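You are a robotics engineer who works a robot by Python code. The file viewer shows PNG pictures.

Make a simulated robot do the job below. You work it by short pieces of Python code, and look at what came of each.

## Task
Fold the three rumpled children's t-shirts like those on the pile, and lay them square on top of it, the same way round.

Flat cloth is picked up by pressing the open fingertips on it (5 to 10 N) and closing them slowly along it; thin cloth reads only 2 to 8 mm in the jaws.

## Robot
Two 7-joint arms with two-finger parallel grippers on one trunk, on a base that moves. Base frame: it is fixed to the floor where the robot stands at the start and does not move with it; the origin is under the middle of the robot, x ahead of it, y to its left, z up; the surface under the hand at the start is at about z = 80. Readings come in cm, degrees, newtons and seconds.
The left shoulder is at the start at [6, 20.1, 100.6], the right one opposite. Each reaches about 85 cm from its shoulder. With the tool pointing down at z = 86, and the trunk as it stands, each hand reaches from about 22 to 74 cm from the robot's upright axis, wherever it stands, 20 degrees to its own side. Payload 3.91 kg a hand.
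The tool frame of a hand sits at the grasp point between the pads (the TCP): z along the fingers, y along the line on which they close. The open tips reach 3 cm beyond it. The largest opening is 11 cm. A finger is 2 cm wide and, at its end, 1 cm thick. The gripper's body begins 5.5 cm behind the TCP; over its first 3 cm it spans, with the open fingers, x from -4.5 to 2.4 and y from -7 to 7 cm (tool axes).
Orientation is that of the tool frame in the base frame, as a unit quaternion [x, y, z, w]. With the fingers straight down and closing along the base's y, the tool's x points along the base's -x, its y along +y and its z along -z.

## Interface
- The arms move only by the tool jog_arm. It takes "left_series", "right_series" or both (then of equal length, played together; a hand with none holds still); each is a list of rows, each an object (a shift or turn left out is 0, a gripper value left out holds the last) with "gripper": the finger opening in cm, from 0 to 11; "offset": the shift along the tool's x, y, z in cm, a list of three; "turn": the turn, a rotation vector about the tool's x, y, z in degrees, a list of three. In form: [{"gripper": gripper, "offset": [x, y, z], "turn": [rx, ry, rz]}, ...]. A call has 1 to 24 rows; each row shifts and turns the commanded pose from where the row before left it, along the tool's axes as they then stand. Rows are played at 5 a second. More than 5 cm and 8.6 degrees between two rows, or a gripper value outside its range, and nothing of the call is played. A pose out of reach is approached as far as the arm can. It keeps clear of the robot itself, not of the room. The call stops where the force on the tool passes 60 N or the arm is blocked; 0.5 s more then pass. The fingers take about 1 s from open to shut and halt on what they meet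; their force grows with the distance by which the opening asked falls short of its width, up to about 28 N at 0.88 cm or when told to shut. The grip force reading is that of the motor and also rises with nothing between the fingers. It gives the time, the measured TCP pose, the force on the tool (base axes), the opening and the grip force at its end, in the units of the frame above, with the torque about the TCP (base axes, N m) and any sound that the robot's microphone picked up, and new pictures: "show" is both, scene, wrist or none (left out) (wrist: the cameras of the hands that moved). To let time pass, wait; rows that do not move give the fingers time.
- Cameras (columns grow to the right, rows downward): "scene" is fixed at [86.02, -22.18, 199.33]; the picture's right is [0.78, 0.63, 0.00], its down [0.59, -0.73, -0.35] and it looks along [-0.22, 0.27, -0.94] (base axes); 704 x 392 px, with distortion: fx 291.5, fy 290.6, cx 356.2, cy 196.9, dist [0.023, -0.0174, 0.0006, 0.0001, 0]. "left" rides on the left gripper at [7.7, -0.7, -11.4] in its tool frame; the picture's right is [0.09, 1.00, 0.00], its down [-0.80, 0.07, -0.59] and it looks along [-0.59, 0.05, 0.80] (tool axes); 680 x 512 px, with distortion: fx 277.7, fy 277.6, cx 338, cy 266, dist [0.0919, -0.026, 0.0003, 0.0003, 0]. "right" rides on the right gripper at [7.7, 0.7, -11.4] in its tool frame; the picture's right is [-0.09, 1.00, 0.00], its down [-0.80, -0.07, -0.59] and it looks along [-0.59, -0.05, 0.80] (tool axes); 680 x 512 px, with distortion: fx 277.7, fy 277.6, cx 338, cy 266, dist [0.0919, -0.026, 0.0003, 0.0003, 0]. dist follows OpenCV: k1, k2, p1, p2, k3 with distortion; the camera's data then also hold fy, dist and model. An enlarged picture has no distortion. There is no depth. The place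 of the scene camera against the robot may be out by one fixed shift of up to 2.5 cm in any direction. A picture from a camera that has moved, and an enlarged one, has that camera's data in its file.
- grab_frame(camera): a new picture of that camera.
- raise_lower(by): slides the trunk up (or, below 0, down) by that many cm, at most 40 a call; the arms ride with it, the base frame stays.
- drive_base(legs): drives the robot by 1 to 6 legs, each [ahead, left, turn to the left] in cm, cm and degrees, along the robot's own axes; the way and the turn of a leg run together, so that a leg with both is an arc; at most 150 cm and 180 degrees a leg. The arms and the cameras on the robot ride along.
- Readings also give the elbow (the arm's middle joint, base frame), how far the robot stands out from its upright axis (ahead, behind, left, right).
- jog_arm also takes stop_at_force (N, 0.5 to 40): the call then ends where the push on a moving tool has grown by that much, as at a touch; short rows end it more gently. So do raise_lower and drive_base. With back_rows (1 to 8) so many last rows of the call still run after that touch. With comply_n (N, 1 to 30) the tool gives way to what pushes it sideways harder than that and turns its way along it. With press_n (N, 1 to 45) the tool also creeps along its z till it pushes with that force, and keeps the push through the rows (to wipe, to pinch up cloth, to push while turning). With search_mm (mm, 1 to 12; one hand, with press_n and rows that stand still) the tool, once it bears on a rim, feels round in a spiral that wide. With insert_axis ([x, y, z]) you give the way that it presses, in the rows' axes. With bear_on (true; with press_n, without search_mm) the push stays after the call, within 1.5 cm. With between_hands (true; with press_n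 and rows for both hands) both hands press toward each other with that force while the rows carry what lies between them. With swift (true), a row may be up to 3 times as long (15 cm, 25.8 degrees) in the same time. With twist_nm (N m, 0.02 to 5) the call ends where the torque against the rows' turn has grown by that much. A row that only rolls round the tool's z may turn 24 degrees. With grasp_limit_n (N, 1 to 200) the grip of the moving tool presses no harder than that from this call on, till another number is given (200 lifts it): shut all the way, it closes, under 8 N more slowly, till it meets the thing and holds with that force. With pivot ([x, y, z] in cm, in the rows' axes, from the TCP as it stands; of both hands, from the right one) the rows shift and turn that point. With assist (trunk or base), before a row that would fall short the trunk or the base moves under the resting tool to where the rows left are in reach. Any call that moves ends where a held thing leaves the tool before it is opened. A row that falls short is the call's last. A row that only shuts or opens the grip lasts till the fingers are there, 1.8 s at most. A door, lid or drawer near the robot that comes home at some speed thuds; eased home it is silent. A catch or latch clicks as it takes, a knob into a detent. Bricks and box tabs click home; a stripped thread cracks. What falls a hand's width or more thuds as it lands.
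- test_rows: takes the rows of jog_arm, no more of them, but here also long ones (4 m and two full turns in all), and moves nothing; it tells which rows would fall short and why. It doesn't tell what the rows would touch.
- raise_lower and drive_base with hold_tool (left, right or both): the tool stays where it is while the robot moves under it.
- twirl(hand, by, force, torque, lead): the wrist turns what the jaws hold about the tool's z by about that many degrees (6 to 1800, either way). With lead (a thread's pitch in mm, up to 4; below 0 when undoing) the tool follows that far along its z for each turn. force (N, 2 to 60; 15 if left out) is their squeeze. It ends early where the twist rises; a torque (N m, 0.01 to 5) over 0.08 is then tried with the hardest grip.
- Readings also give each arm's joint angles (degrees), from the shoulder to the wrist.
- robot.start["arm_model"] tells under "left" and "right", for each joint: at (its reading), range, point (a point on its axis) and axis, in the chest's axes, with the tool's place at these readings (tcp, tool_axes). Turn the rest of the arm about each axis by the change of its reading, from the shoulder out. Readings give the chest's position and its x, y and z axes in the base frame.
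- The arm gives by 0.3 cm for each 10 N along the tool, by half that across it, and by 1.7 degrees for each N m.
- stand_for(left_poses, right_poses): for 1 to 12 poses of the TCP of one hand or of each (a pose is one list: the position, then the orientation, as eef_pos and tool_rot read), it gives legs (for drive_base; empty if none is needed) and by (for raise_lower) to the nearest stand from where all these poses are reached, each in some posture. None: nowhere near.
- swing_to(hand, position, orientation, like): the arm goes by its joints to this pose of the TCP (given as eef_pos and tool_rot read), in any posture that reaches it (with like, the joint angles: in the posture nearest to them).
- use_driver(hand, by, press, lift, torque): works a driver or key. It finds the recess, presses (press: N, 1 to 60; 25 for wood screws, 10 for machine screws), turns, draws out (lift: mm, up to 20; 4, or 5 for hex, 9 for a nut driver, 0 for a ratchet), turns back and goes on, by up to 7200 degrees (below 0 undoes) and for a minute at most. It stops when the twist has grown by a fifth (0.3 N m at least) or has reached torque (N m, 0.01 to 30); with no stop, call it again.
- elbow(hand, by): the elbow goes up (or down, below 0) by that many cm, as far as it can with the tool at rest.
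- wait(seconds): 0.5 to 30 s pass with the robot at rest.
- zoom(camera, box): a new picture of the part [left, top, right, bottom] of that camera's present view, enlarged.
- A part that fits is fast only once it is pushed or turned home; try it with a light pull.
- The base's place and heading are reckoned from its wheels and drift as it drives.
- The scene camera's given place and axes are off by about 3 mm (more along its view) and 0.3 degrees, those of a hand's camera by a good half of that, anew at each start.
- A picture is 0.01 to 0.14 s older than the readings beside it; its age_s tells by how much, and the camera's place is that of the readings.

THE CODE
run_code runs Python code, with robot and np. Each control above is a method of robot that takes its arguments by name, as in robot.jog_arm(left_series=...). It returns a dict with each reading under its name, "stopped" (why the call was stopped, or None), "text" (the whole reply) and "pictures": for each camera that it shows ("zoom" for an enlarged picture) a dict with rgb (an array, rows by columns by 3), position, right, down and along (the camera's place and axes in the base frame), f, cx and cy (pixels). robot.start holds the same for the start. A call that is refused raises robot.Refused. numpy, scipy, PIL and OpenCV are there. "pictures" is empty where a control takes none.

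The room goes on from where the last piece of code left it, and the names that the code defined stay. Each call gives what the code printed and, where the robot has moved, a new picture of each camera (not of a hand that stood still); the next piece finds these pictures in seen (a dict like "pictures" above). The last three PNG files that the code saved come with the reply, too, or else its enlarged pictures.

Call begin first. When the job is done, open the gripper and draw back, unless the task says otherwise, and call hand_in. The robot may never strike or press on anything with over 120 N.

Request:
begin()

```text
The code runs in /workdir/runs/start0.
clock: 0.0
left_eef_pos: [38.36, 44.33, 110.46]
left_tool_rot: [0.0, 1.0, 0.0, 0.0]
left_ft_force: [-0.2, 0.4, -0.5]
left_torque: [0.04, 0.0, -0.04]
left_finger_gap: 11.0
left_grip_force: 0.0
left_joint angles: [19.4, 6.2, -1.6, 77.9, -18.5, 88.5, -21.7]
left_elbow: [9.44, 32.91, 131.86]
right_eef_pos: [36.97, 6.61, 113.83]
right_tool_rot: [0.0, 1.0, 0.0, 0.0]
right_ft_force: [0.1, 0.3, 0.2]
right_torque: [0.01, -0.01, 0.03]
right_finger_gap: 11.01
right_grip_force: 0.0
right_joint angles: [-44.8, 31.2, 7.9, 71.0, -16.2, 94.2, 53.2]
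right_elbow: [18.43, -18.72, 132.1]
trunk travel left (down, up): [-45.0, 14.0]
robot x, y, heading: [-0.12, 0.15, 0.4]
stands out: [43.4, 28.7, 51.4, 29.8]
chest position: [0.11, 0.15, 100.71]
chest axes: [[1.0, 0.0, -0.0007], [0.0, 1.0, -0.0005], [0.0007, 0.0005, 1.0]]
at 0 s; pictures: scene, right, left
```

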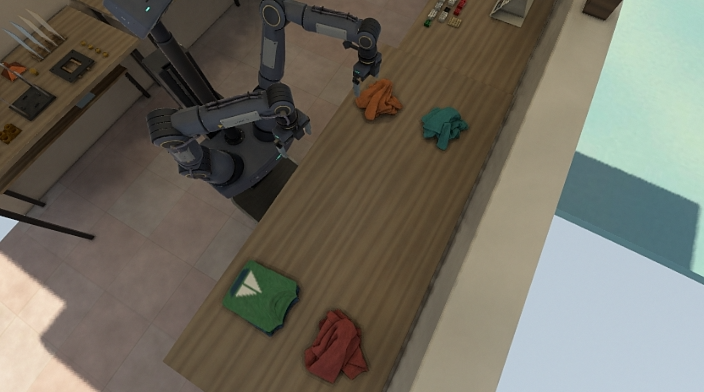

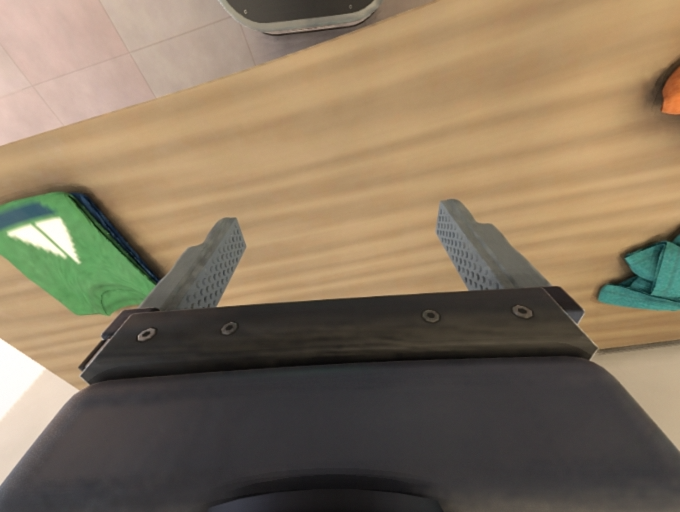

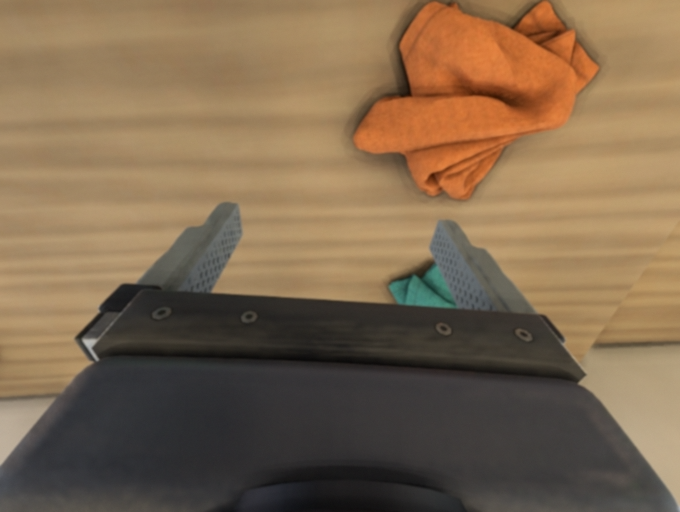

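```python
import cv2, time
from PIL import Image
print(robot.start.keys())
print({k:(v if k!='rgb' else v.shape) for k,v in robot.start['pictures']['scene'].items()})
print(robot.start['arm_model'])
z=robot.zoom(camera='scene', box=[210,245,320,350])
p=z['pictures']['zoom']; print({k:(v if k!='rgb' else v.shape) for k,v in p.items()})
Image.fromarray(p['rgb']).save('z1.png')
z=robot.zoom(camera='scene', box=[280,290,390,392]); Image.fromarray(z['pictures']['zoom']['rgb']).save('z2.png')
z=robot.zoom(camera='scene', box=[340,60,490,170]); Image.fromarray(z['pictures']['zoom']['rgb']).save('z3.png')
```

```text
dict_keys(['stopped', 'text', 'clock', 'left_eef_pos', 'left_tool_rot', 'left_ft_force', 'left_torque', 'left_finger_gap', 'left_grip_force', 'left_joint angles', 'left_elbow', 'right_eef_pos', 'right_tool_rot', 'right_ft_force', 'right_torque', 'right_finger_gap', 'right_grip_force', 'right_joint angles', 'right_elbow', 'trunk travel left (down, up)', 'robot x, y, heading', 'stands out', 'chest position', 'chest axes', 'pictures', 'arm_model'])
{'position': array([ 86.02, -22.18, 199.33]), 'right': array([0.7785, 0.6277, 0.    ]), 'down': array([ 0.5884, -0.7298, -0.3479]), 'along': array([-0.2184,  0.2709, -0.9375]), 'f': 291.5, 'cx': 356.2, 'cy': 196.9, 'fy': 290.6, 'dist': array([ 0.023 , -0.0174,  0.0006,  0.0001,  0.    ]), 'model': 'radial', 'age_s': 0.026, 'rgb': (392, 704, 3)}
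{'left': {'at': [19.35, 6.18, -1.59, 77.95, -18.51, 88.52, -21.65], 'range': [[-129.0, 129.0], [-84.0, 118.0], [-147.0, 147.0], [2.0, 152.0], [-164.0, 164.0], [-115.0, 115.0], [-172.0, 172.0]], 'point': [[5.94, 14.58, -15.16], [5.93, 20.09, -0.03], [6.95, 23.88, 9.32], [9.34, 32.73, 31.13], [18.62, 36.41, 30.88], [38.33, 44.23, 30.35], [38.34, 44.24, 23.35]], 'axis': [[-0.0007, 0.3424, 0.9396], [-0.3312, 0.8865, -0.3233], [-0.1009, -0.3739, -0.922], [-0.3572, 0.8785, -0.3172], [-0.9292, -0.3688, 0.0249], [-0.3689, 0.9295, 0.0002], [-0.0008, -0.0005, 1.0]], 'slides': [False, False, False, False, False, False, False], 'tcp': [38.35, 44.24, 9.85], 'tool_axes': [[-1.0, 0.0001, -0.0008], [0.0001, 1.0, 0.0005], [0.0008, 0.0005, -1.0]]}, 'right': {'at': [-44.82, 31.17, 7.9, 70.96, -16.24, 94.15, 53.23], 'range': [[-129.0, 129.0], [-84.0, 118.0], [-147.0, 147.0], [2.0, 152.0], [-164.0, 164.0], [-115.0, 115.0], [-172.0, 172.0]], 'point': [[5.94, -14.67, -15.17], [5.93, -20.19, -0.06], [9.65, -19.7, 9.37], [18.32, -18.54, 31.35], [24.27, -10.57, 32.09], [36.93, 6.39, 33.65], [36.93, 6.4, 26.65]], 'axis': [[0.0007, 0.3434, -0.9392], [-0.705, 0.6662, 0.2431], [0.3665, 0.0488, 0.9291], [-0.7817, 0.5577, 0.2791], [0.5965, 0.7992, 0.0738], [-0.8014, 0.5981, 0.0002], [0.0007, 0.0012, -1.0]], 'slides': [False, False, False, False, False, False, False], 'tcp': [36.94, 6.42, 13.15], 'tool_axes': [[-1.0, -0.0006, -0.0007], [-0.0006, 1.0, 0.0012], [0.0007, 0.0012, -1.0]]}}
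{'position': array([ 86.02, -22.18, 199.33]), 'right': array([0.7785, 0.6277, 0.    ]), 'down': array([ 0.5884, -0.7298, -0.3479]), 'along': array([-0.2184,  0.2709, -0.9375]), 'f': 1087.2, 'cx': 690.5, 'cy': -179.1, 'age_s': 0.026, 'rgb': (390, 704, 3)}
at 0 s; pictures: z1.png, z2.png, z3.png
```

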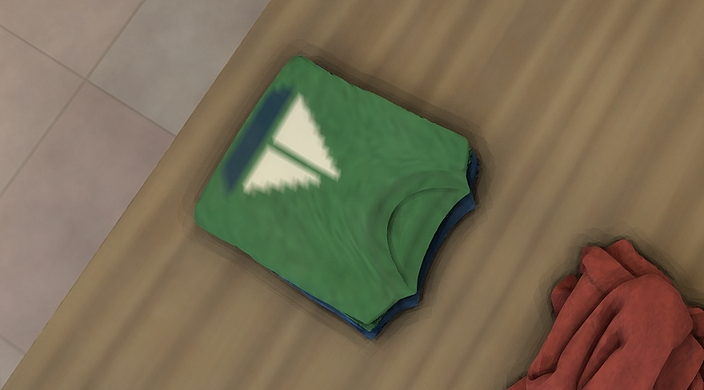

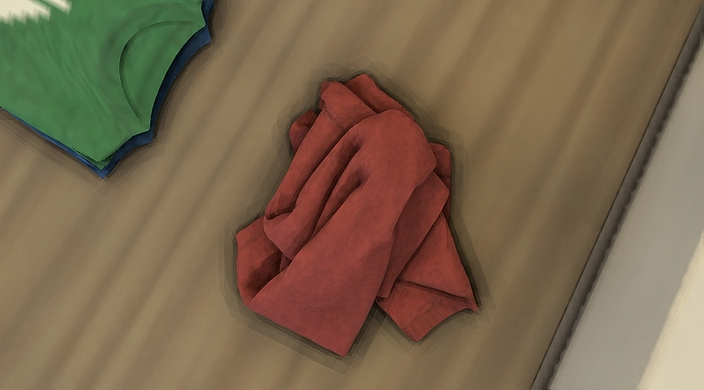

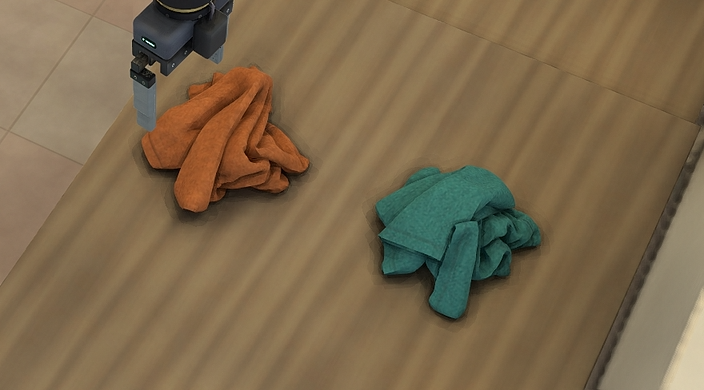

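```python
from scipy.spatial.transform import Rotation as Rot
import os
def proj(p, P):
    P=np.asarray(P,float); d=P-np.array(p['position'])
    x=d@np.array(p['right']); y=d@np.array(p['down']); z=d@np.array(p['along'])
    z=np.where(np.abs(z)<1e-6,1e-6,z)
    x=x/z;y=y/z
    if p.get('dist') is not None:
        k1,k2,p1,p2,k3=p['dist']; r2=np.minimum(x*x+y*y,3.0)
        rad=1+k1*r2+k2*r2**2+k3*r2**3
        x,y=x*rad+2*p1*x*y+p2*(r2+2*x*x), y*rad+p1*(r2+2*y*y)+2*p2*x*y
    u=p['f']*x+p['cx']; v=p.get('fy',p['f'])*y+p['cy']
    u=np.where(z>0,u,-1e4)
    return np.stack([u,v],-1)
def ray(p,u,v):
    K=np.array([[p['f'],0,p['cx']],[0,p.get('fy',p['f']),p['cy']],[0,0,1.]])
    if p.get('dist') is not None:
        xy=cv2.undistortPoints(np.array([[[u,v]]],float),K,np.array(p['dist'],float))[0,0]
    else: xy=[(u-K[0,2])/K[0,0],(v-K[1,2])/K[1,1]]
    d=xy[0]*np.array(p['right'])+xy[1]*np.array(p['down'])+np.array(p['along'])
    return np.array(p['position'],float), d/np.linalg.norm(d)
def unproj(p,u,v,z=80):
    o,d=ray(p,u,v); return o+d*(z-o[2])/d[2]
def ortho(p,x0,x1,y0,y1,z=80,s=8,grid=10,name=None):
    # image: up = +x, left = +y
    H=int((x1-x0)*s);W=int((y1-y0)*s)
    xs=x1-(np.arange(H)+.5)/s; ys=y1-(np.arange(W)+.5)/s
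    X,Y=np.meshgrid(xs,ys,indexing='ij')
    uv=proj(p,np.stack([X,Y,np.full_like(X,z)],-1)).astype(np.float32)
    im=cv2.remap(np.ascontiguousarray(p['rgb']),uv[...,0],uv[...,1],cv2.INTER_CUBIC)
    if grid:
        ov=im.copy()
        for gx in np.arange(np.ceil(x0/grid)*grid,x1,grid):
            r=int((x1-gx)*s); cv2.line(ov,(0,r),(W,r),(255,255,255),1)
        for gy in np.arange(np.ceil(y0/grid)*grid,y1,grid):
            c=int((y1-gy)*s); cv2.line(ov,(c,0),(c,H),(255,255,255),1)
        im=cv2.addWeighted(ov,.3,im,.7,0)
        for gx in np.arange(np.ceil(x0/grid)*grid,x1,grid):
            r=int((x1-gx)*s); cv2.putText(im,'%g'%gx,(2,r-2),0,.4,(255,255,0),1)
        for gy in np.arange(np.ceil(y0/grid)*grid,y1,grid):
            c=int((y1-gy)*s); cv2.putText(im,'%g'%gy,(c+2,12),0,.4,(255,255,0),1)
    if name: Image.fromarray(im).save(name)
    return im
sc=robot.start['pictures']['scene']
ortho(sc,0,110,-100,100,s=6,name='o.png');
```

```text
at 0 s; pictures: o.png
```

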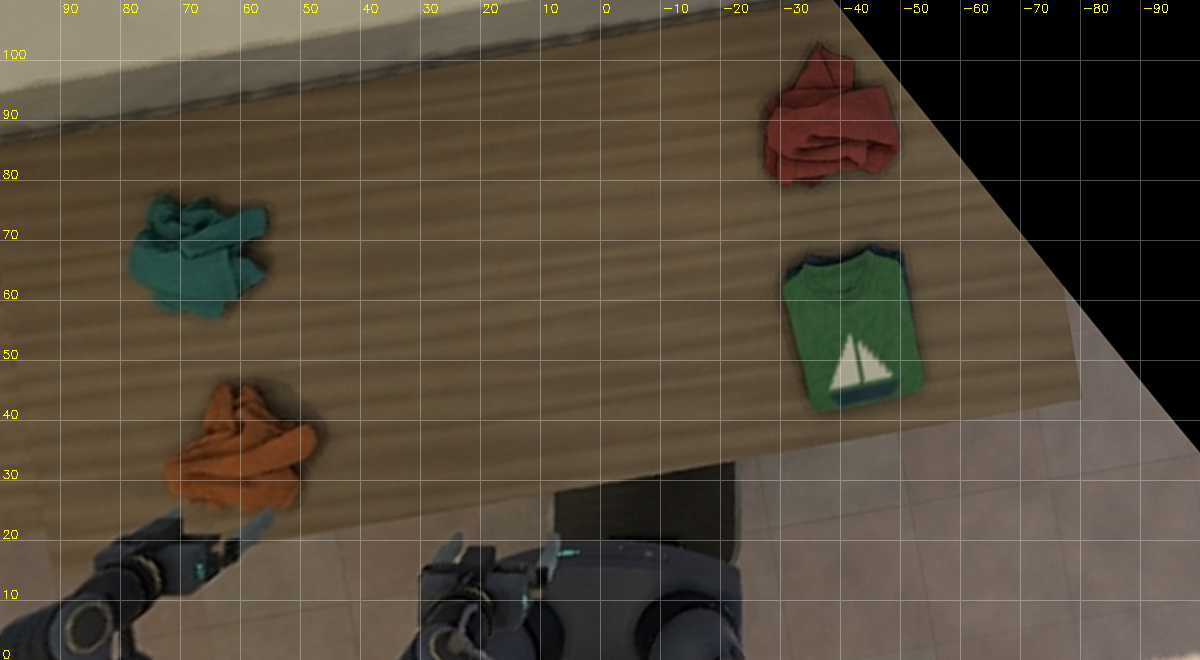

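```python
S={'r':robot.start}
def upd(r):
    if 'left_eef_pos' in r: S['r']=r
    return r
def pose(h):
    r=S['r']; return np.array(r[h+'_eef_pos'],float), Rot.from_quat(r[h+'_tool_rot'])
R0=Rot.from_quat([0,1,0,0])
def Rz(a): return Rot.from_euler('z',a,degrees=True)
def Ry(a): return Rot.from_euler('y',a,degrees=True)
def Rx(a): return Rot.from_euler('x',a,degrees=True)
def brief(r=None):
    r=r or S['r']
    for h in ('left','right'):
        print(h, r[h+'_eef_pos'], 'F',r[h+'_ft_force'],'gap',r[h+'_finger_gap'],'gf',r[h+'_grip_force'],'J',r[h+'_joint angles'])
    print('stopped',r.get('stopped'),'base',r['robot x, y, heading'],'chest',r['chest position'],'t',r['clock'])
def seg_n(p0,r0,p1,r1,step,ang):
    return max(1,int(np.ceil(np.linalg.norm(p1-p0)/step-1e-6)),int(np.ceil(np.degrees((r0.inv()*r1).magnitude())/ang-1e-6)))
def interp(p0,r0,p1,r1,n):
    rv=(r0.inv()*r1).as_rotvec()
    return [(p0+(p1-p0)*k/n, r0*Rot.from_rotvec(rv*k/n)) for k in range(1,n+1)]
def torows(p,r,seq,g=None):
    rows=[]
    for i,(q,s) in enumerate(seq):
        row={'offset':[float(x) for x in r.inv().apply(q-p)],'turn':[float(x) for x in np.degrees((r.inv()*s).as_rotvec())]}
        if g is not None:
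            gi=g[i] if isinstance(g,(list,np.ndarray)) else g
            if gi is not None: row['gripper']=float(gi)
        rows.append(row); p,r=q,s
    return rows
def play(rowsd,**kw):
    n=len(next(iter(rowsd.values())))
    r=None
    for i in range(0,n,24):
        r=upd(robot.jog_arm(**{h+'_series':v[i:i+24] for h,v in rowsd.items()},**kw))
        if r['stopped']: 
            print('STOPPED:',r['stopped']); break
    return r
def mvb(wps,step=4.0,ang=8.0,grip=None,**kw):
    # wps: dict hand -> list of (pos,rot) in base frame; equal number of waypoints
    cur={h:pose(h) for h in wps}; seq={h:[] for h in wps}; st=dict(cur)
    m=len(next(iter(wps.values())))
    for i in range(m):
        tg={h:(np.array(wps[h][i][0],float) if wps[h][i][0] is not None else cur[h][0], wps[h][i][1] if wps[h][i][1] is not None else cur[h][1]) for h in wps}
        n=max(seg_n(*cur[h],*tg[h],step,ang) for h in wps)
        for h in wps:
            seq[h]+=interp(*cur[h],*tg[h],n); cur[h]=tg[h]
    r=play({h:torows(*st[h],seq[h],(grip.get(h) if isinstance(grip,dict) else grip)) for h in wps},**kw)
    for h in wps:
        e=np.linalg.norm(pose(h)[0]-cur[h][0]); ea=np.degrees((pose(h)[1].inv()*cur[h][1]).magnitude())
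        if (e>0.6 or ea>2) and 'stop_at_force' not in kw and 'press_n' not in kw: print('  off target',h,round(e,2),round(ea,1))
    return r
def save(p,name): Image.fromarray(p['rgb'] if isinstance(p,dict) else p).save(name)
r=mvb({'right':[([40,-20,114],R0),([44,-41,108],Rz(10)*R0)]})
print(r['text'])
```

```text
clock: 3.2
left_eef_pos: [38.52, 44.38, 110.56]
left_tool_rot: [0.0, 1.0, 0.0, 0.0]
left_ft_force: [0.4, 0.6, -0.5]
left_torque: [0.02, 0.03, -0.01]
left_finger_gap: 11.0
left_grip_force: 0.2
left_joint angles: [19.4, 6.2, -1.6, 77.9, -18.5, 88.6, -21.7]
left_elbow: [9.44, 32.91, 131.86]
right_eef_pos: [43.76, -41.27, 107.91]
right_tool_rot: [-0.086, 0.996, 0.0, 0.003]
right_ft_force: [0.2, -0.5, 0.3]
right_torque: [-0.02, 0.02, -0.03]
right_finger_gap: 11.01
right_grip_force: 0.1
right_joint angles: [3.7, 13.7, -15.0, 75.8, -15.4, 84.4, -27.5]
right_elbow: [14.17, -31.96, 131.36]
right joints allow a turn about the tool's z of: [210.0, -150.0]
trunk travel left (down, up): [-45.0, 14.0]
robot x, y, heading: [-0.12, 0.15, 0.4]
stands out: [48.5, 28.7, 51.3, 48.3]
chest position: [0.11, 0.1, 100.71]
chest axes: [[1.0, 0.0, -0.0007], [0.0, 1.0, 0.0], [0.0007, 0.0, 1.0]]
at 3 s; pictures: scene, right
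```

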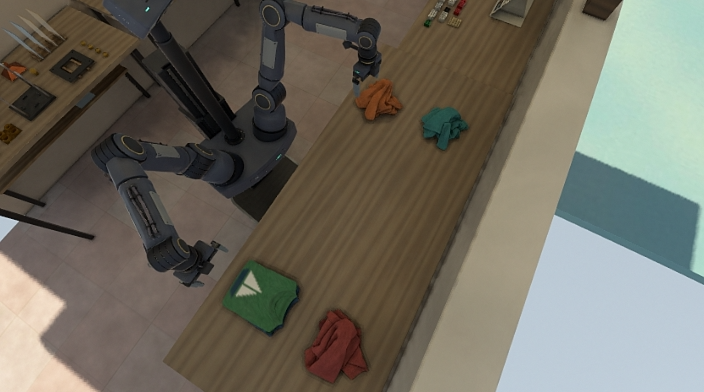

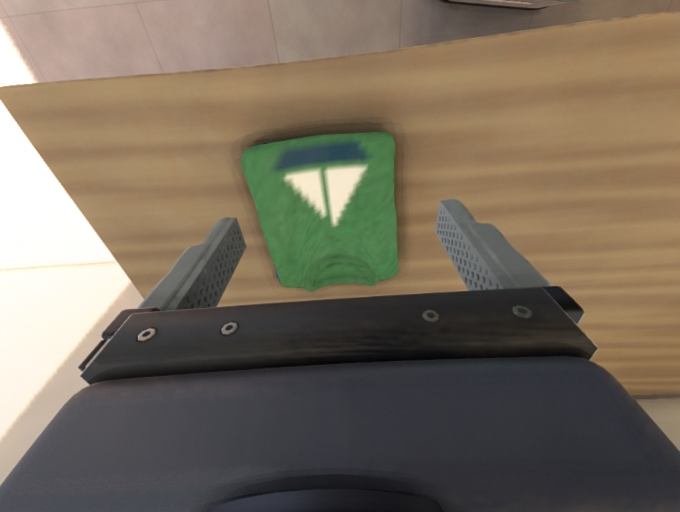

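```python
z=robot.zoom(camera='right', box=[220,110,420,310]); save(z['pictures']['zoom'],'z1.png')
Rs=Rz(-80)*Ry(-30)*R0
print(Rs.apply([0,0,1]))
r=mvb({'right':[([52,-24,102],Rz(-80)*R0),([57,-24,88],Rs)]}); brief()
z=robot.zoom(camera='right', box=[140,100,540,310]); save(z['pictures']['zoom'],'z2.png')
```

```text
[ 0.08682409 -0.49240388 -0.8660254 ]
left [38.54, 44.42, 110.54] F [0.1, 0.3, -0.2] gap 11.0 gf 0.1 J [19.4, 6.2, -1.6, 77.9, -18.5, 88.6, -21.7]
right [56.88, -23.55, 88.0] F [-0.5, -0.3, -0.1] gap 11.01 gf 0.0 J [-29.4, 53.7, -34.0, 80.3, -28.3, 55.8, 103.1]
stopped None base [-0.12, 0.15, 0.4] chest [0.13, 0.14, 100.71] t 7.4
at 7 s; pictures: scene, right, z1.png, z2.png
```

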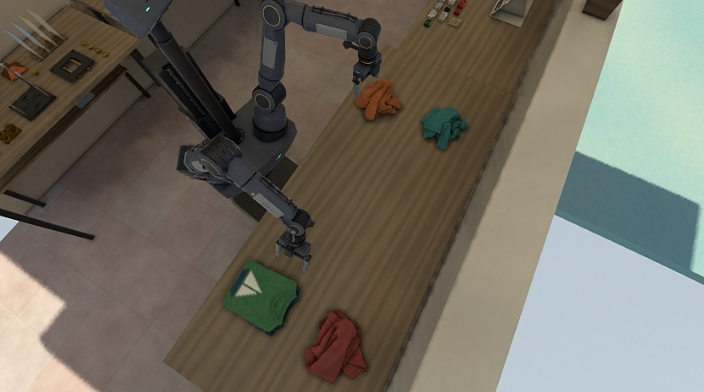

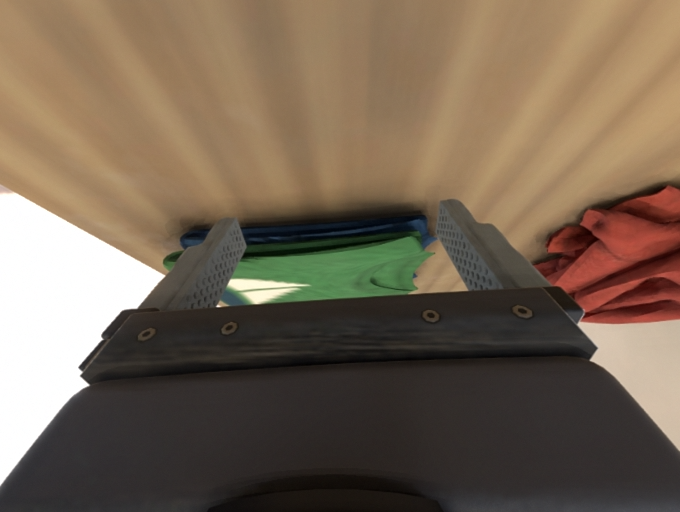

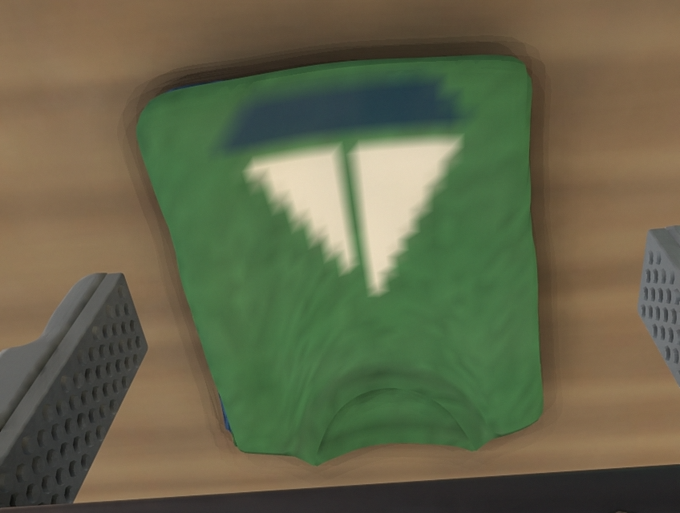

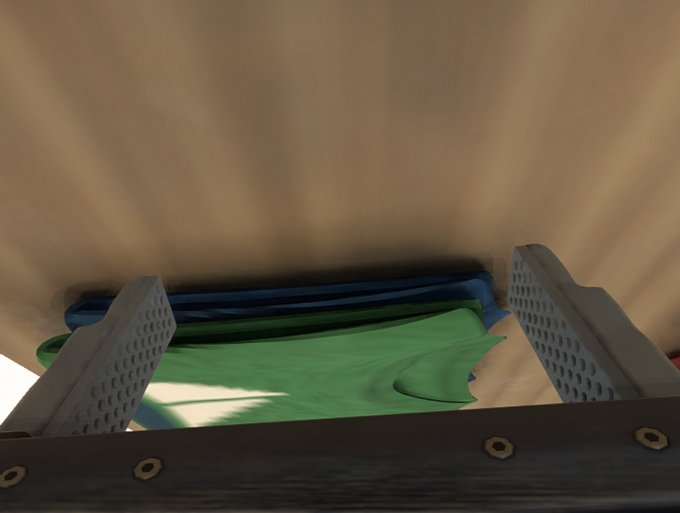

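```python
r=mvb({'right':[([57,-21,90.5],Rs)]}); 
z=robot.zoom(camera='right', box=[150,170,330,305]); pa=z['pictures']['zoom']; save(pa['rgb'][::-1,::-1],'z1.png')
z=robot.zoom(camera='right', box=[310,160,490,295]); pb=z['pictures']['zoom']; save(pb['rgb'][::-1,::-1],'z2.png')
z=robot.zoom(camera='scene', box=[220,250,320,345]); pc=z['pictures']['zoom']; save(pc,'z3.png')
```

```text
at 8 s; pictures: scene, right, z1.png, z2.png, z3.png
```

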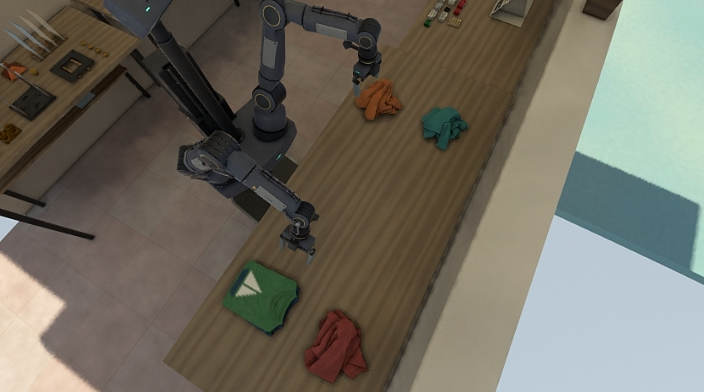

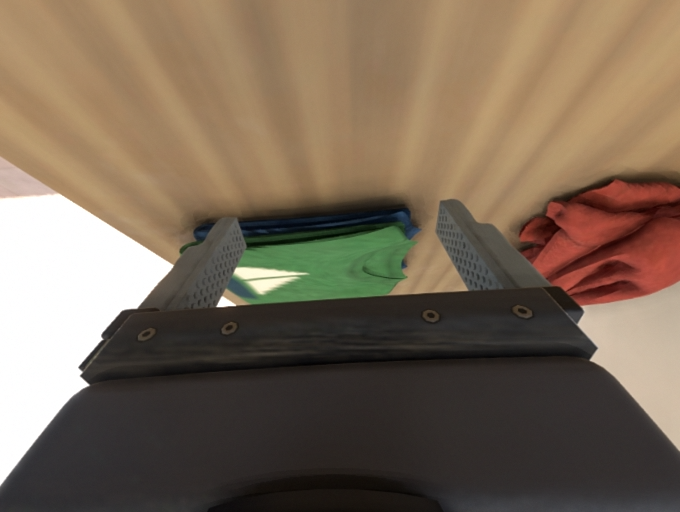

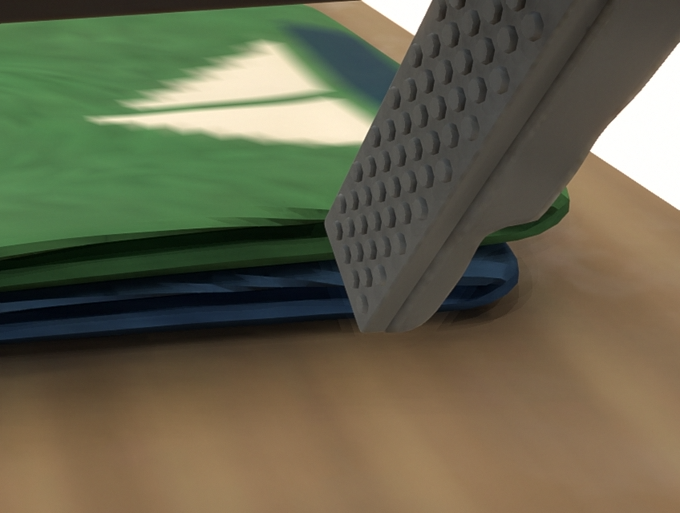

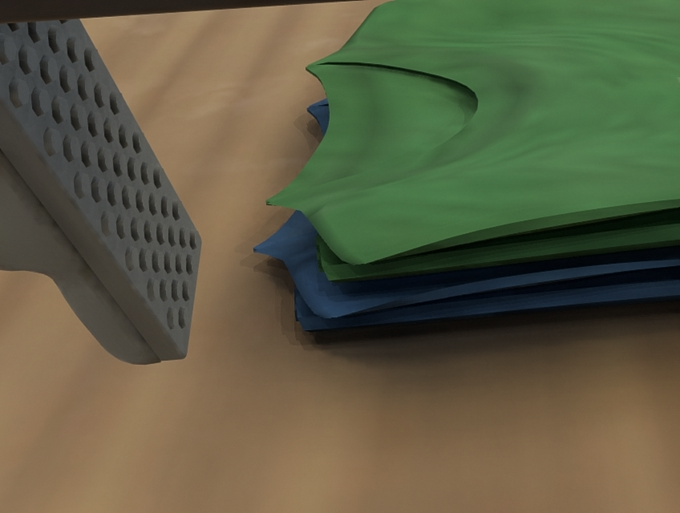

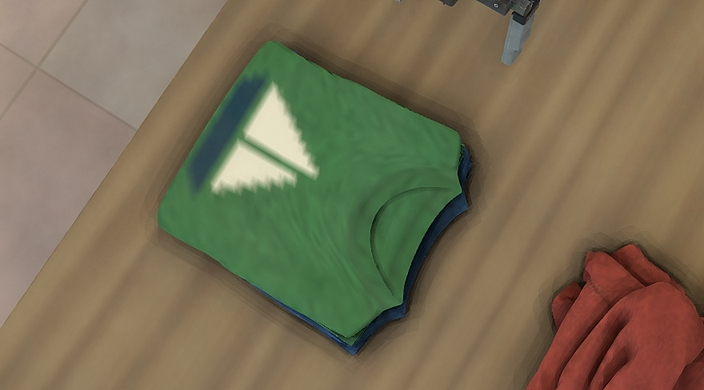

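```python
RT=Rz(10)*R0
r=mvb({'right':[([57,-15,97],Rz(-60)*R0),([55,-8,95],RT),([55,-8,85.5],RT)]},grip=6); brief()
r=play({'right':[{'offset':[0,0,0.4]}]*12},stop_at_force=3); brief()
r=upd(robot.wait(seconds=0.5)); brief()
uv=proj(sc,pose('right')[0]+[0,0,-3]); print(uv)
z=robot.zoom(camera='scene', box=[uv[0]-58,uv[1]-33,uv[0]+58,uv[1]+33]); pc=z['pictures']['zoom']
im=pc['rgb'].copy(); p,R=pose('right')
for sy in (-1,1):
    for xx in (-1,1):
        for yy in (3,4):
            q=proj(pc,p+R.apply([xx,sy*yy,3])); cv2.circle(im,(int(q[0]),int(q[1])),2,(255,0,0),-1)
save(im,'z1.png')
```

```text
left [38.55, 44.42, 110.54] F [0.7, 0.8, 0.5] gap 11.0 gf 0.1 J [19.4, 6.2, -1.6, 77.9, -18.5, 88.6, -21.7]
right [55.0, -8.36, 85.35] F [0.6, -0.6, 0.5] gap 5.98 gf 0.0 J [-15.9, 51.9, -1.7, 78.0, -22.0, 57.4, 18.1]
stopped None base [-0.12, 0.15, 0.4] chest [0.14, 0.14, 100.71] t 12.0
STOPPED: stopped in row 8 (right hand): the force on the tool changed by as much as was asked; the commanded pose now lies on the row's line, as far along as the tool got
left [38.55, 44.42, 110.53] F [-0.1, 0.4, -0.3] gap 11.0 gf 0.0 J [19.4, 6.2, -1.6, 77.9, -18.5, 88.6, -21.7]
right [55.08, -8.26, 83.03] F [0.4, -1.0, 0.7] gap 5.98 gf 0.1 J [-15.3, 54.4, -2.1, 78.1, -22.3, 54.7, 18.3]
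stopped stopped in row 8 (right hand): the force on the tool changed by as much as was asked; the commanded pose now lies on the row's line, as far along as the tool got base [-0.12, 0.15, 0.4] chest [0.14, 0.14, 100.7] t 14.1
left [38.55, 44.42, 110.54] F [-0.5, -0.8, -0.5] gap 11.0 gf 0.1 J [19.4, 6.2, -1.6, 77.9, -18.5, 88.6, -21.7]
right [55.03, -8.14, 83.02] F [-0.5, 0.2, 0.7] gap 5.98 gf 0.1 J [-15.4, 54.3, -2.1, 78.3, -22.4, 54.6, 18.4]
stopped None base [-0.12, 0.15, 0.4] chest [0.14, 0.14, 100.71] t 14.6
[319.71426929 227.8489853 ]
at 15 s; pictures: scene, right, z1.png
```

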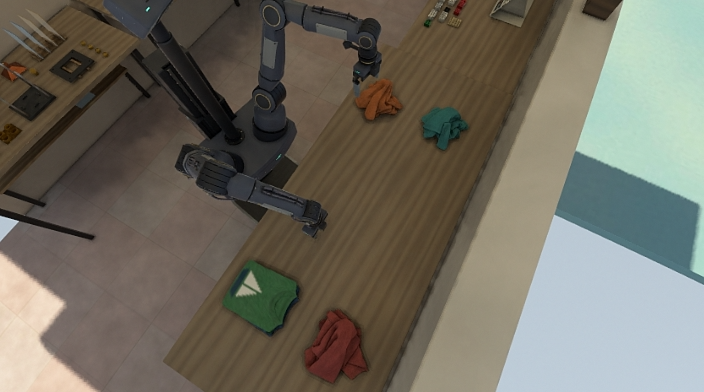

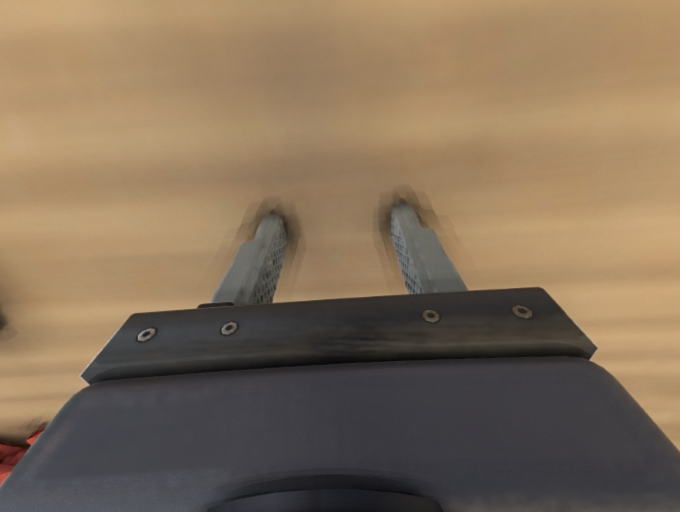

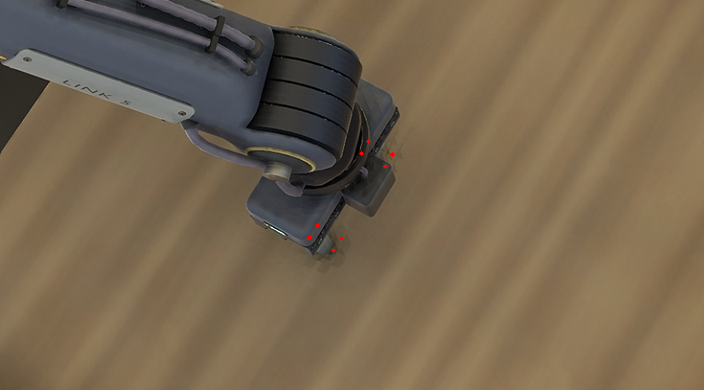

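```python
r=mvb({'right':[([55,-8,95],RT),([36,-22,110],R0)],'left':[(None,None),([36,22,110],R0)]},grip=11); brief()
z=robot.zoom(camera='scene', box=[150,100,360,230]); save(z['pictures']['zoom'],'z1.png')
sc=robot.grab_frame(camera='scene')['pictures']['scene']
for uv in [(163,360),(355,88),(386,391),(517,93)]: print(uv,unproj(sc,*uv))
```

```text
left [35.98, 22.1, 109.8] F [0.1, -0.3, 0.9] gap 11.0 gf 0.1 J [-0.4, 0.6, 15.4, 99.2, -19.4, 86.2, 18.1]
right [36.13, -22.03, 109.75] F [0.4, -0.8, 0.3] gap 10.94 gf 0.2 J [-17.8, 1.0, -2.7, 98.8, -18.9, 86.0, 17.2]
stopped None base [-0.12, 0.15, 0.4] chest [0.09, 0.1, 100.71] t 17.7
(163, 360) [ 43.50511417 -79.98342247  80.        ]
(355, 88) [20.7514767  57.80539245 80.        ]
(386, 391) [111.6041472  -37.40344638  80.        ]
(517, 93) [ 85.88928081 106.03886634  80.        ]
at 18 s; pictures: scene, right, left, z1.png
```

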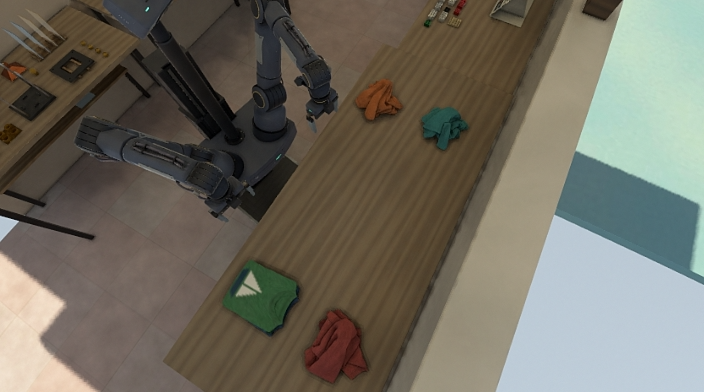

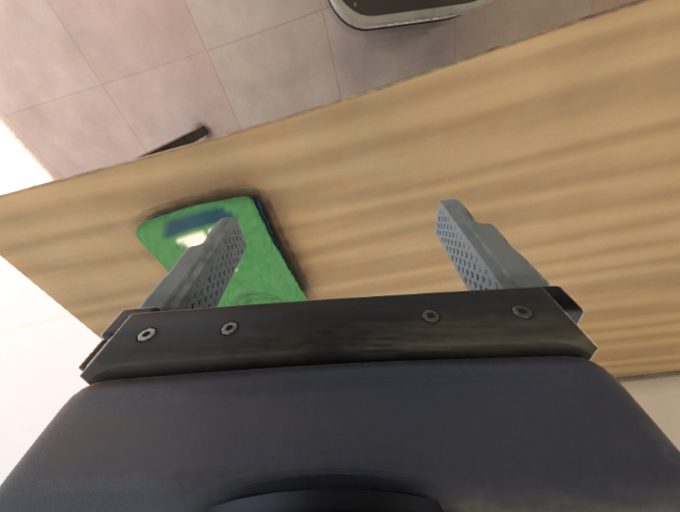

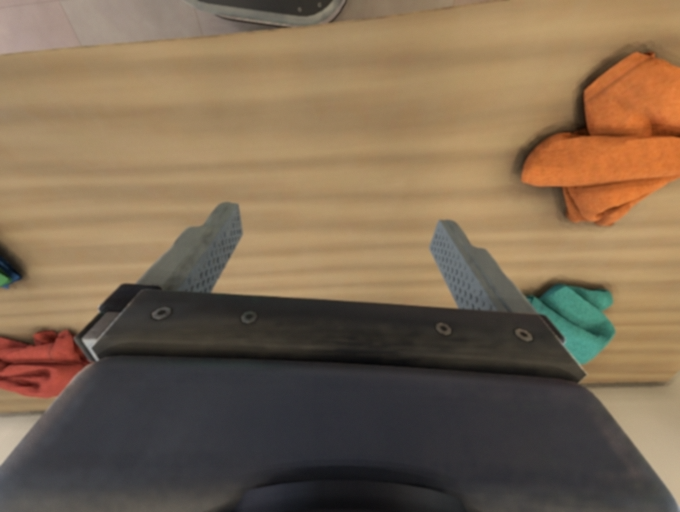

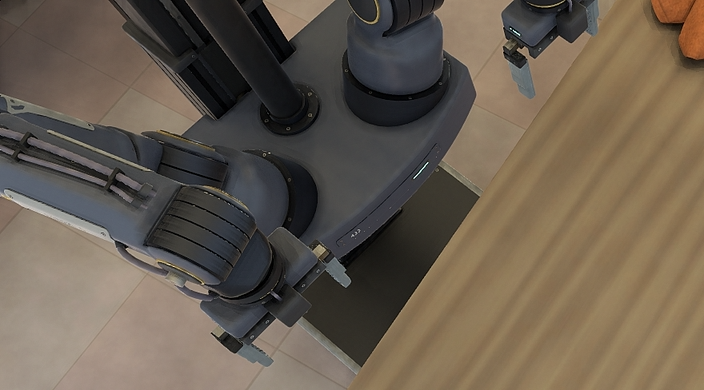

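```python
r=upd(robot.drive_base(legs=[[0,0,9.2],[4,0,0]])); brief(); print(r['chest axes'], r['stands out'])
A=9.6
RA=Rz(A)
def T2B(p): return RA.apply(np.array(p,float))
def B2T(p): return RA.inv().apply(np.array(p,float))
def camT(p,shift=(0,0,0),rot=0):
    q=dict(p)
    Rr=Rz(rot)*RA.inv()
    q['position']=Rr.apply(np.array(p['position'],float))+np.array(shift)
    for k in ('right','down','along'): q[k]=Rr.apply(np.array(p[k],float))
    return q
def P(h): 
    p,R=pose(h); return B2T(p), RA.inv()*R
def mv(wps,**kw):
    return mvb({h:[(None if p is None else T2B(p), None if R is None else RA*R) for p,R in v] for h,v in wps.items()},**kw)
def bt():
    r=S['r']
    for h in ('left','right'):
        print(h, np.round(P(h)[0],1), 'F',r[h+'_ft_force'],'gap',r[h+'_finger_gap'],'gf',r[h+'_grip_force'],'J',[round(x) for x in r[h+'_joint angles']])
    print('stopped',r.get('stopped'),'base',r['robot x, y, heading'],'chestz',r['chest position'][2],'t',r['clock'],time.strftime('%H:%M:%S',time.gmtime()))
mv({'right':[([42,-46,108],R0)],'left':[([42,48,108],R0)]}); bt()
sc=robot.grab_frame(camera='scene')['pictures']['scene']
pr=robot.grab_frame(camera='right')['pictures']['right']; pl=robot.grab_frame(camera='left')['pictures']['left']
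a=ortho(camT(sc),20,80,-85,-25,s=10,grid=5); b=ortho(camT(pr),20,80,-85,-25,s=10,grid=5)
save(np.hstack([a,b]),'z1.png')
a=ortho(camT(sc),20,80,25,85,s=10,grid=5); b=ortho(camT(pl),20,80,25,85,s=10,grid=5)
save(np.hstack([a,b]),'z2.png')
```

```text
left [35.95, 28.09, 109.79] F [-0.5, -1.2, 0.0] gap 11.0 gf 0.1 J [-0.4, 0.6, 15.4, 99.2, -19.4, 86.2, 18.1]
right [43.1, -15.51, 109.74] F [0.8, -0.7, 0.0] gap 10.94 gf 0.0 J [-17.8, 0.9, -2.7, 98.8, -18.9, 86.1, 17.1]
stopped None base [3.87, 0.73, 9.4] chest [3.89, 0.65, 100.62] t 19.5
[[0.9874, 0.1585, -0.0006], [-0.1585, 0.9874, 0.0], [0.0006, 0.0001, 1.0]] [41.0, 28.7, 38.8, 38.6]
left [ 42.   48.1 107.8] F [0.1, 0.3, -0.1] gap 11.0 gf 0.2 J [23, 8, -7, 78, -16, 84, -29]
right [ 41.9 -46.1 107.8] F [0.2, -0.3, -0.5] gap 10.94 gf 0.1 J [5, 8, -22, 80, -15, 84, -27]
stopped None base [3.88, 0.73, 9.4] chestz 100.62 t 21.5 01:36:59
at 22 s; pictures: scene, right, left, z1.png, z2.png
```

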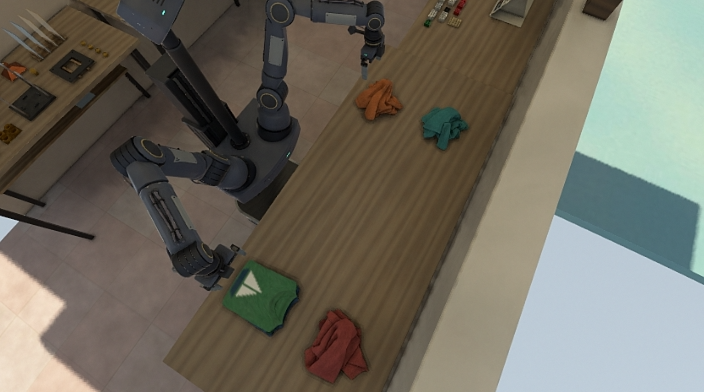

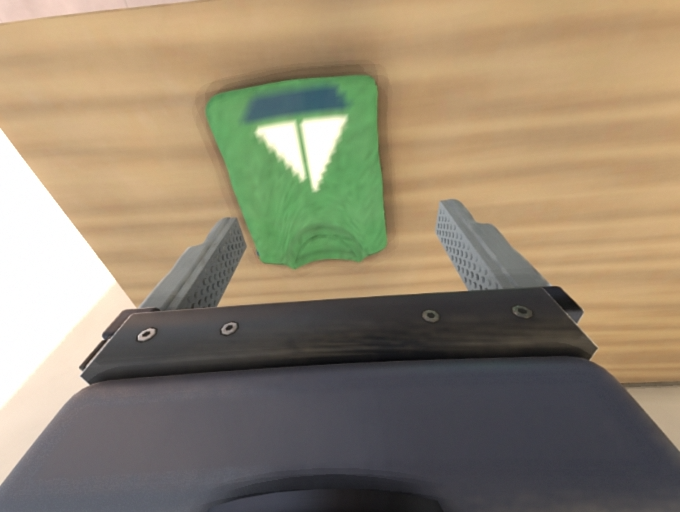

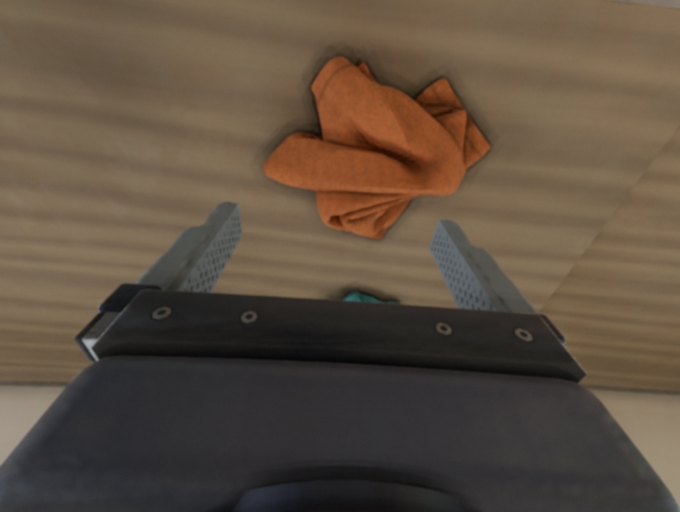

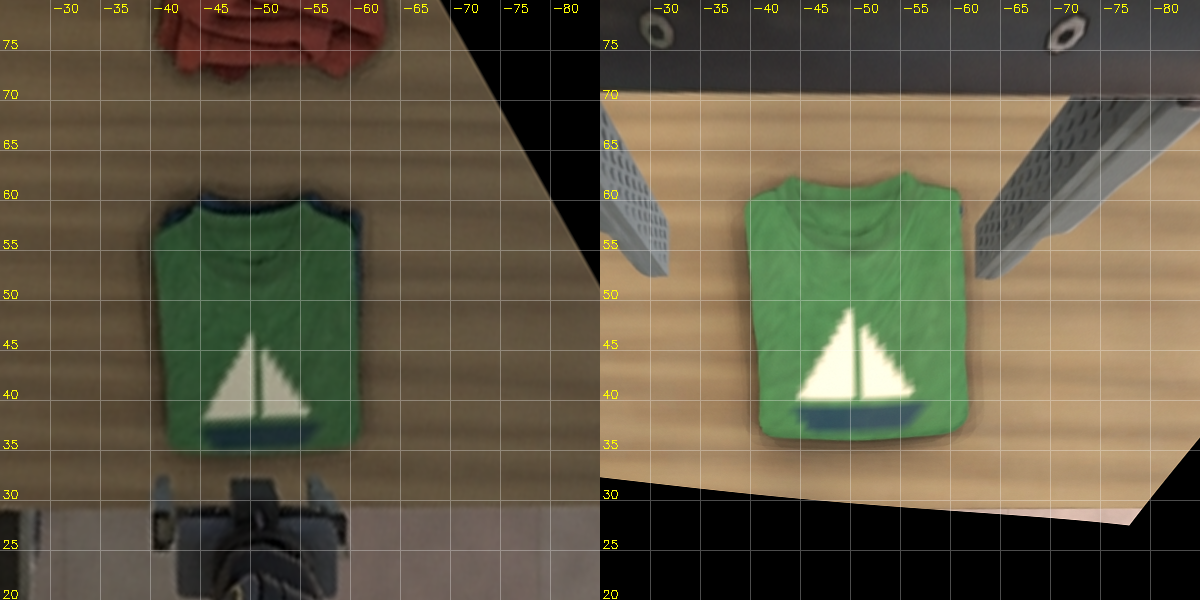

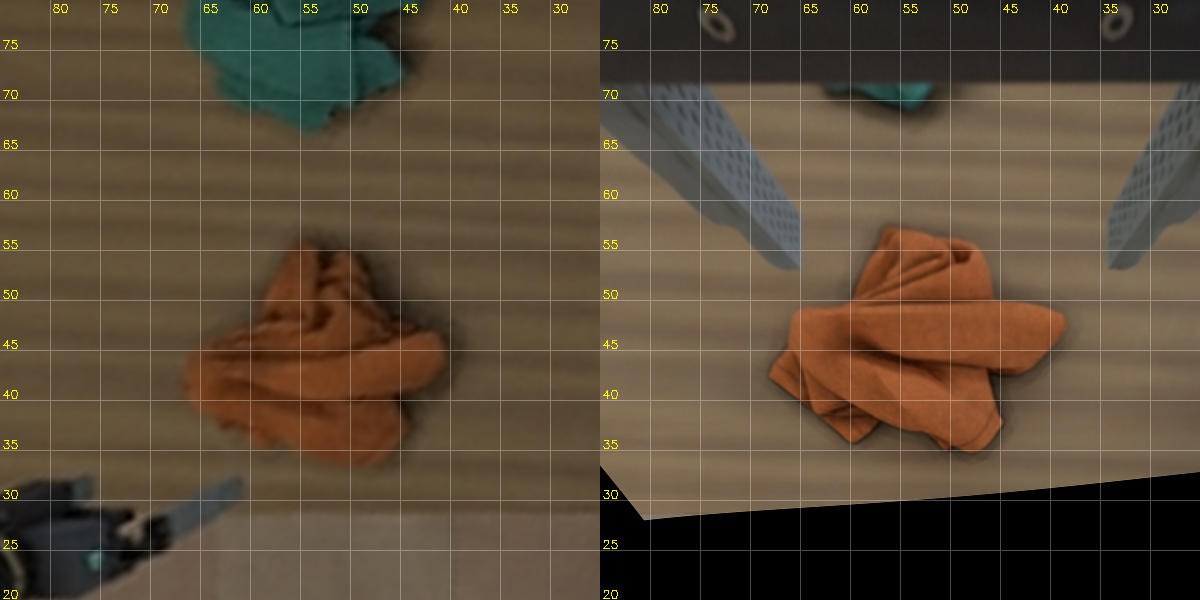

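```python
def RG(yaw=0,tilt=0,az=0):
    # yaw: closing axis turned about z; tilt: fingers lean so that tips point toward azimuth az
    return Rz(az)*Ry(-tilt)*Rz(-az)*Rz(yaw)*R0
def tip2tcp(t,R): return np.array(t,float)-R.apply([0,0,3])
Rt=RG(0,45,0)
mv({'right':[([55,-25,100],Rt),(tip2tcp([62,-25,82],Rt),Rt)],'left':[([55,28,100],Rt),(tip2tcp([62,28,82],Rt),Rt)]},grip=0); 
upd(robot.wait(seconds=0.5)); bt()
SH=np.array([0.,0,0]); SROT=0.
def scT(p): return camT(p,SH,SROT)
sc0=robot.grab_frame(camera='scene')['pictures']['scene']
def szoom(u0,u1,v0,v1,z=80):
    c=proj(scT(sc0),np.array([[u,v,z] for u in (u0,u1) for v in (v0,v1)]))
    box=[max(0,c[:,0].min()),max(0,c[:,1].min()),min(704,c[:,0].max()),min(392,c[:,1].max())]
    return scT(robot.zoom(camera='scene',box=[float(b) for b in box])['pictures']['zoom'])
ims=[]
for h in ('left','right'):
    p,R=P(h); t=p+R.apply([0,0,3]); print(h,t)
    pz=szoom(t[0]-7,t[0]+7,t[1]-7,t[1]+7,t[2])
    ims.append(ortho(pz,t[0]-7,t[0]+7,t[1]-7,t[1]+7,z=t[2],s=40,grid=1))
    cv2.circle(ims[-1],(280,280),3,(255,0,0),-1)
save(np.hstack(ims),'z1.png')
```

```text
left [59.8 27.5 83.9] F [-0.1, 0.5, -0.3] gap 0.02 gf 21.0 J [-25, 48, -51, 113, -45, -27, 45]
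right [ 59.7 -25.2  84.1] F [0.4, -0.7, -0.2] gap 0.0 gf 21.4 J [-32, 52, -54, 113, -42, -28, 48]
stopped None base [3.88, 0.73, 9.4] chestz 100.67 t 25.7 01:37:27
left [61.90861836 27.47667692 81.77713154]
right [ 61.86386973 -25.18838794  82.00643575]
at 26 s; pictures: scene, right, left, z1.png
```

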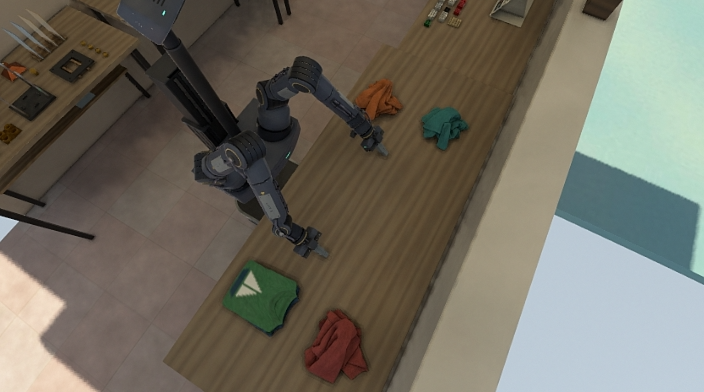

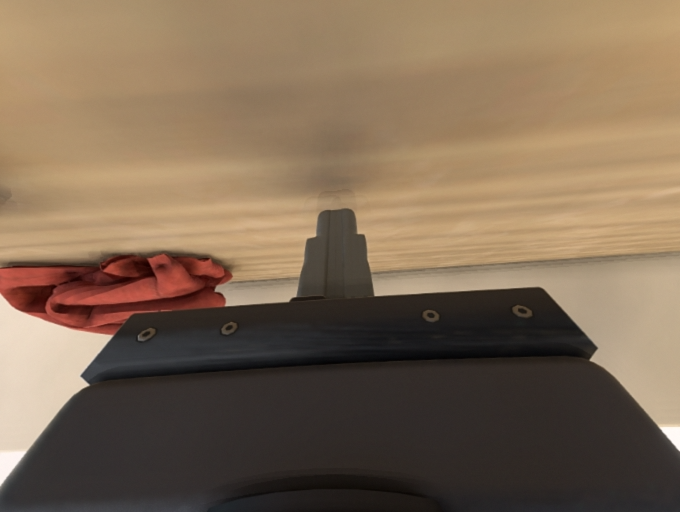

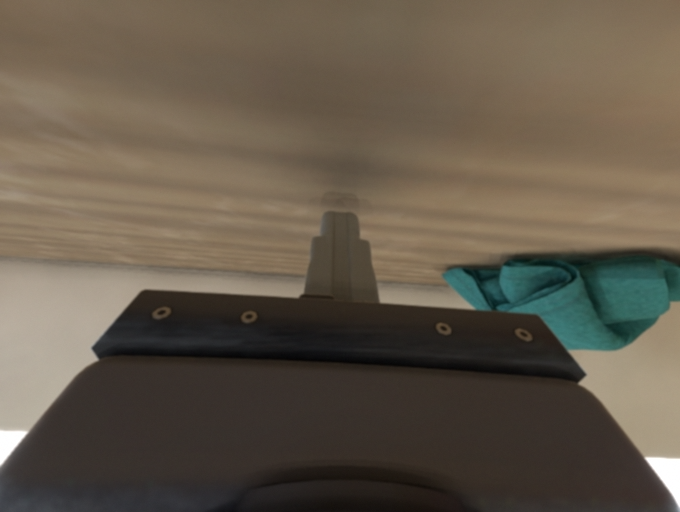

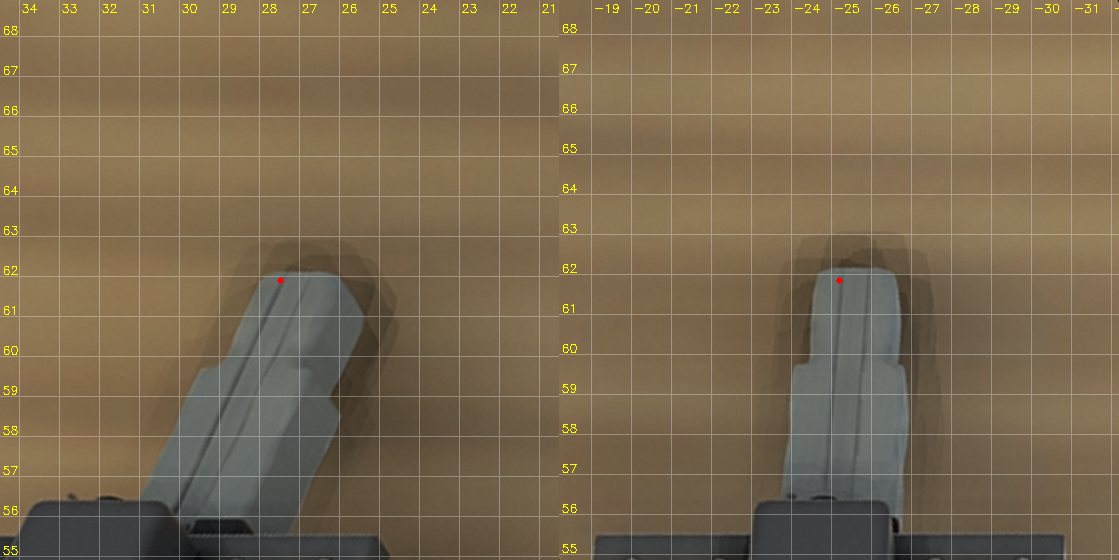

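```python
SH=np.array([0.2,0.55,0])
HOME={'left':([36,27,112],R0),'right':([36,-27,112],R0)}
mv({'right':[([55,-25,100],Rt),HOME['right']],'left':[([55,28,100],Rt),([44,53,100],RG(0,-10))]},grip=11); bt()
def wz(h,box=None):
    if box is None: return camT(robot.grab_frame(camera=h)['pictures'][h])
    return camT(robot.zoom(camera=h,box=[float(b) for b in box])['pictures']['zoom'])
def wzoom(h,u0,u1,v0,v1,z=80):
    p=wz(h); c=proj(p,np.array([[u,v,z] for u in (u0,u1) for v in (v0,v1)]))
    return wz(h,[max(0,c[:,0].min()),max(0,c[:,1].min()),min(680,c[:,0].max()),min(512,c[:,1].max())])
p=wzoom('left',33,58,38,70,82); ortho(p,32,60,36,72,z=82,s=25,grid=5,name='z1.png')
p=szoom(33,58,38,70,82); ortho(p,32,60,36,72,z=82,s=25,grid=5,name='z2.png');
```

```text
off target left 0.6 0.1
left [ 43.8  53.5 100.1] F [-0.8, -0.3, 0.9] gap 11.01 gf 0.1 J [34, 24, 0, 68, -22, 86, -31]
right [ 36.3 -26.7 111.8] F [0.1, -0.4, -0.3] gap 10.98 gf 0.1 J [-20, -7, -8, 100, -20, 91, 12]
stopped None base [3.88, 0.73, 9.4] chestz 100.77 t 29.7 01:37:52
at 30 s; pictures: scene, right, left, z1.png, z2.png
```

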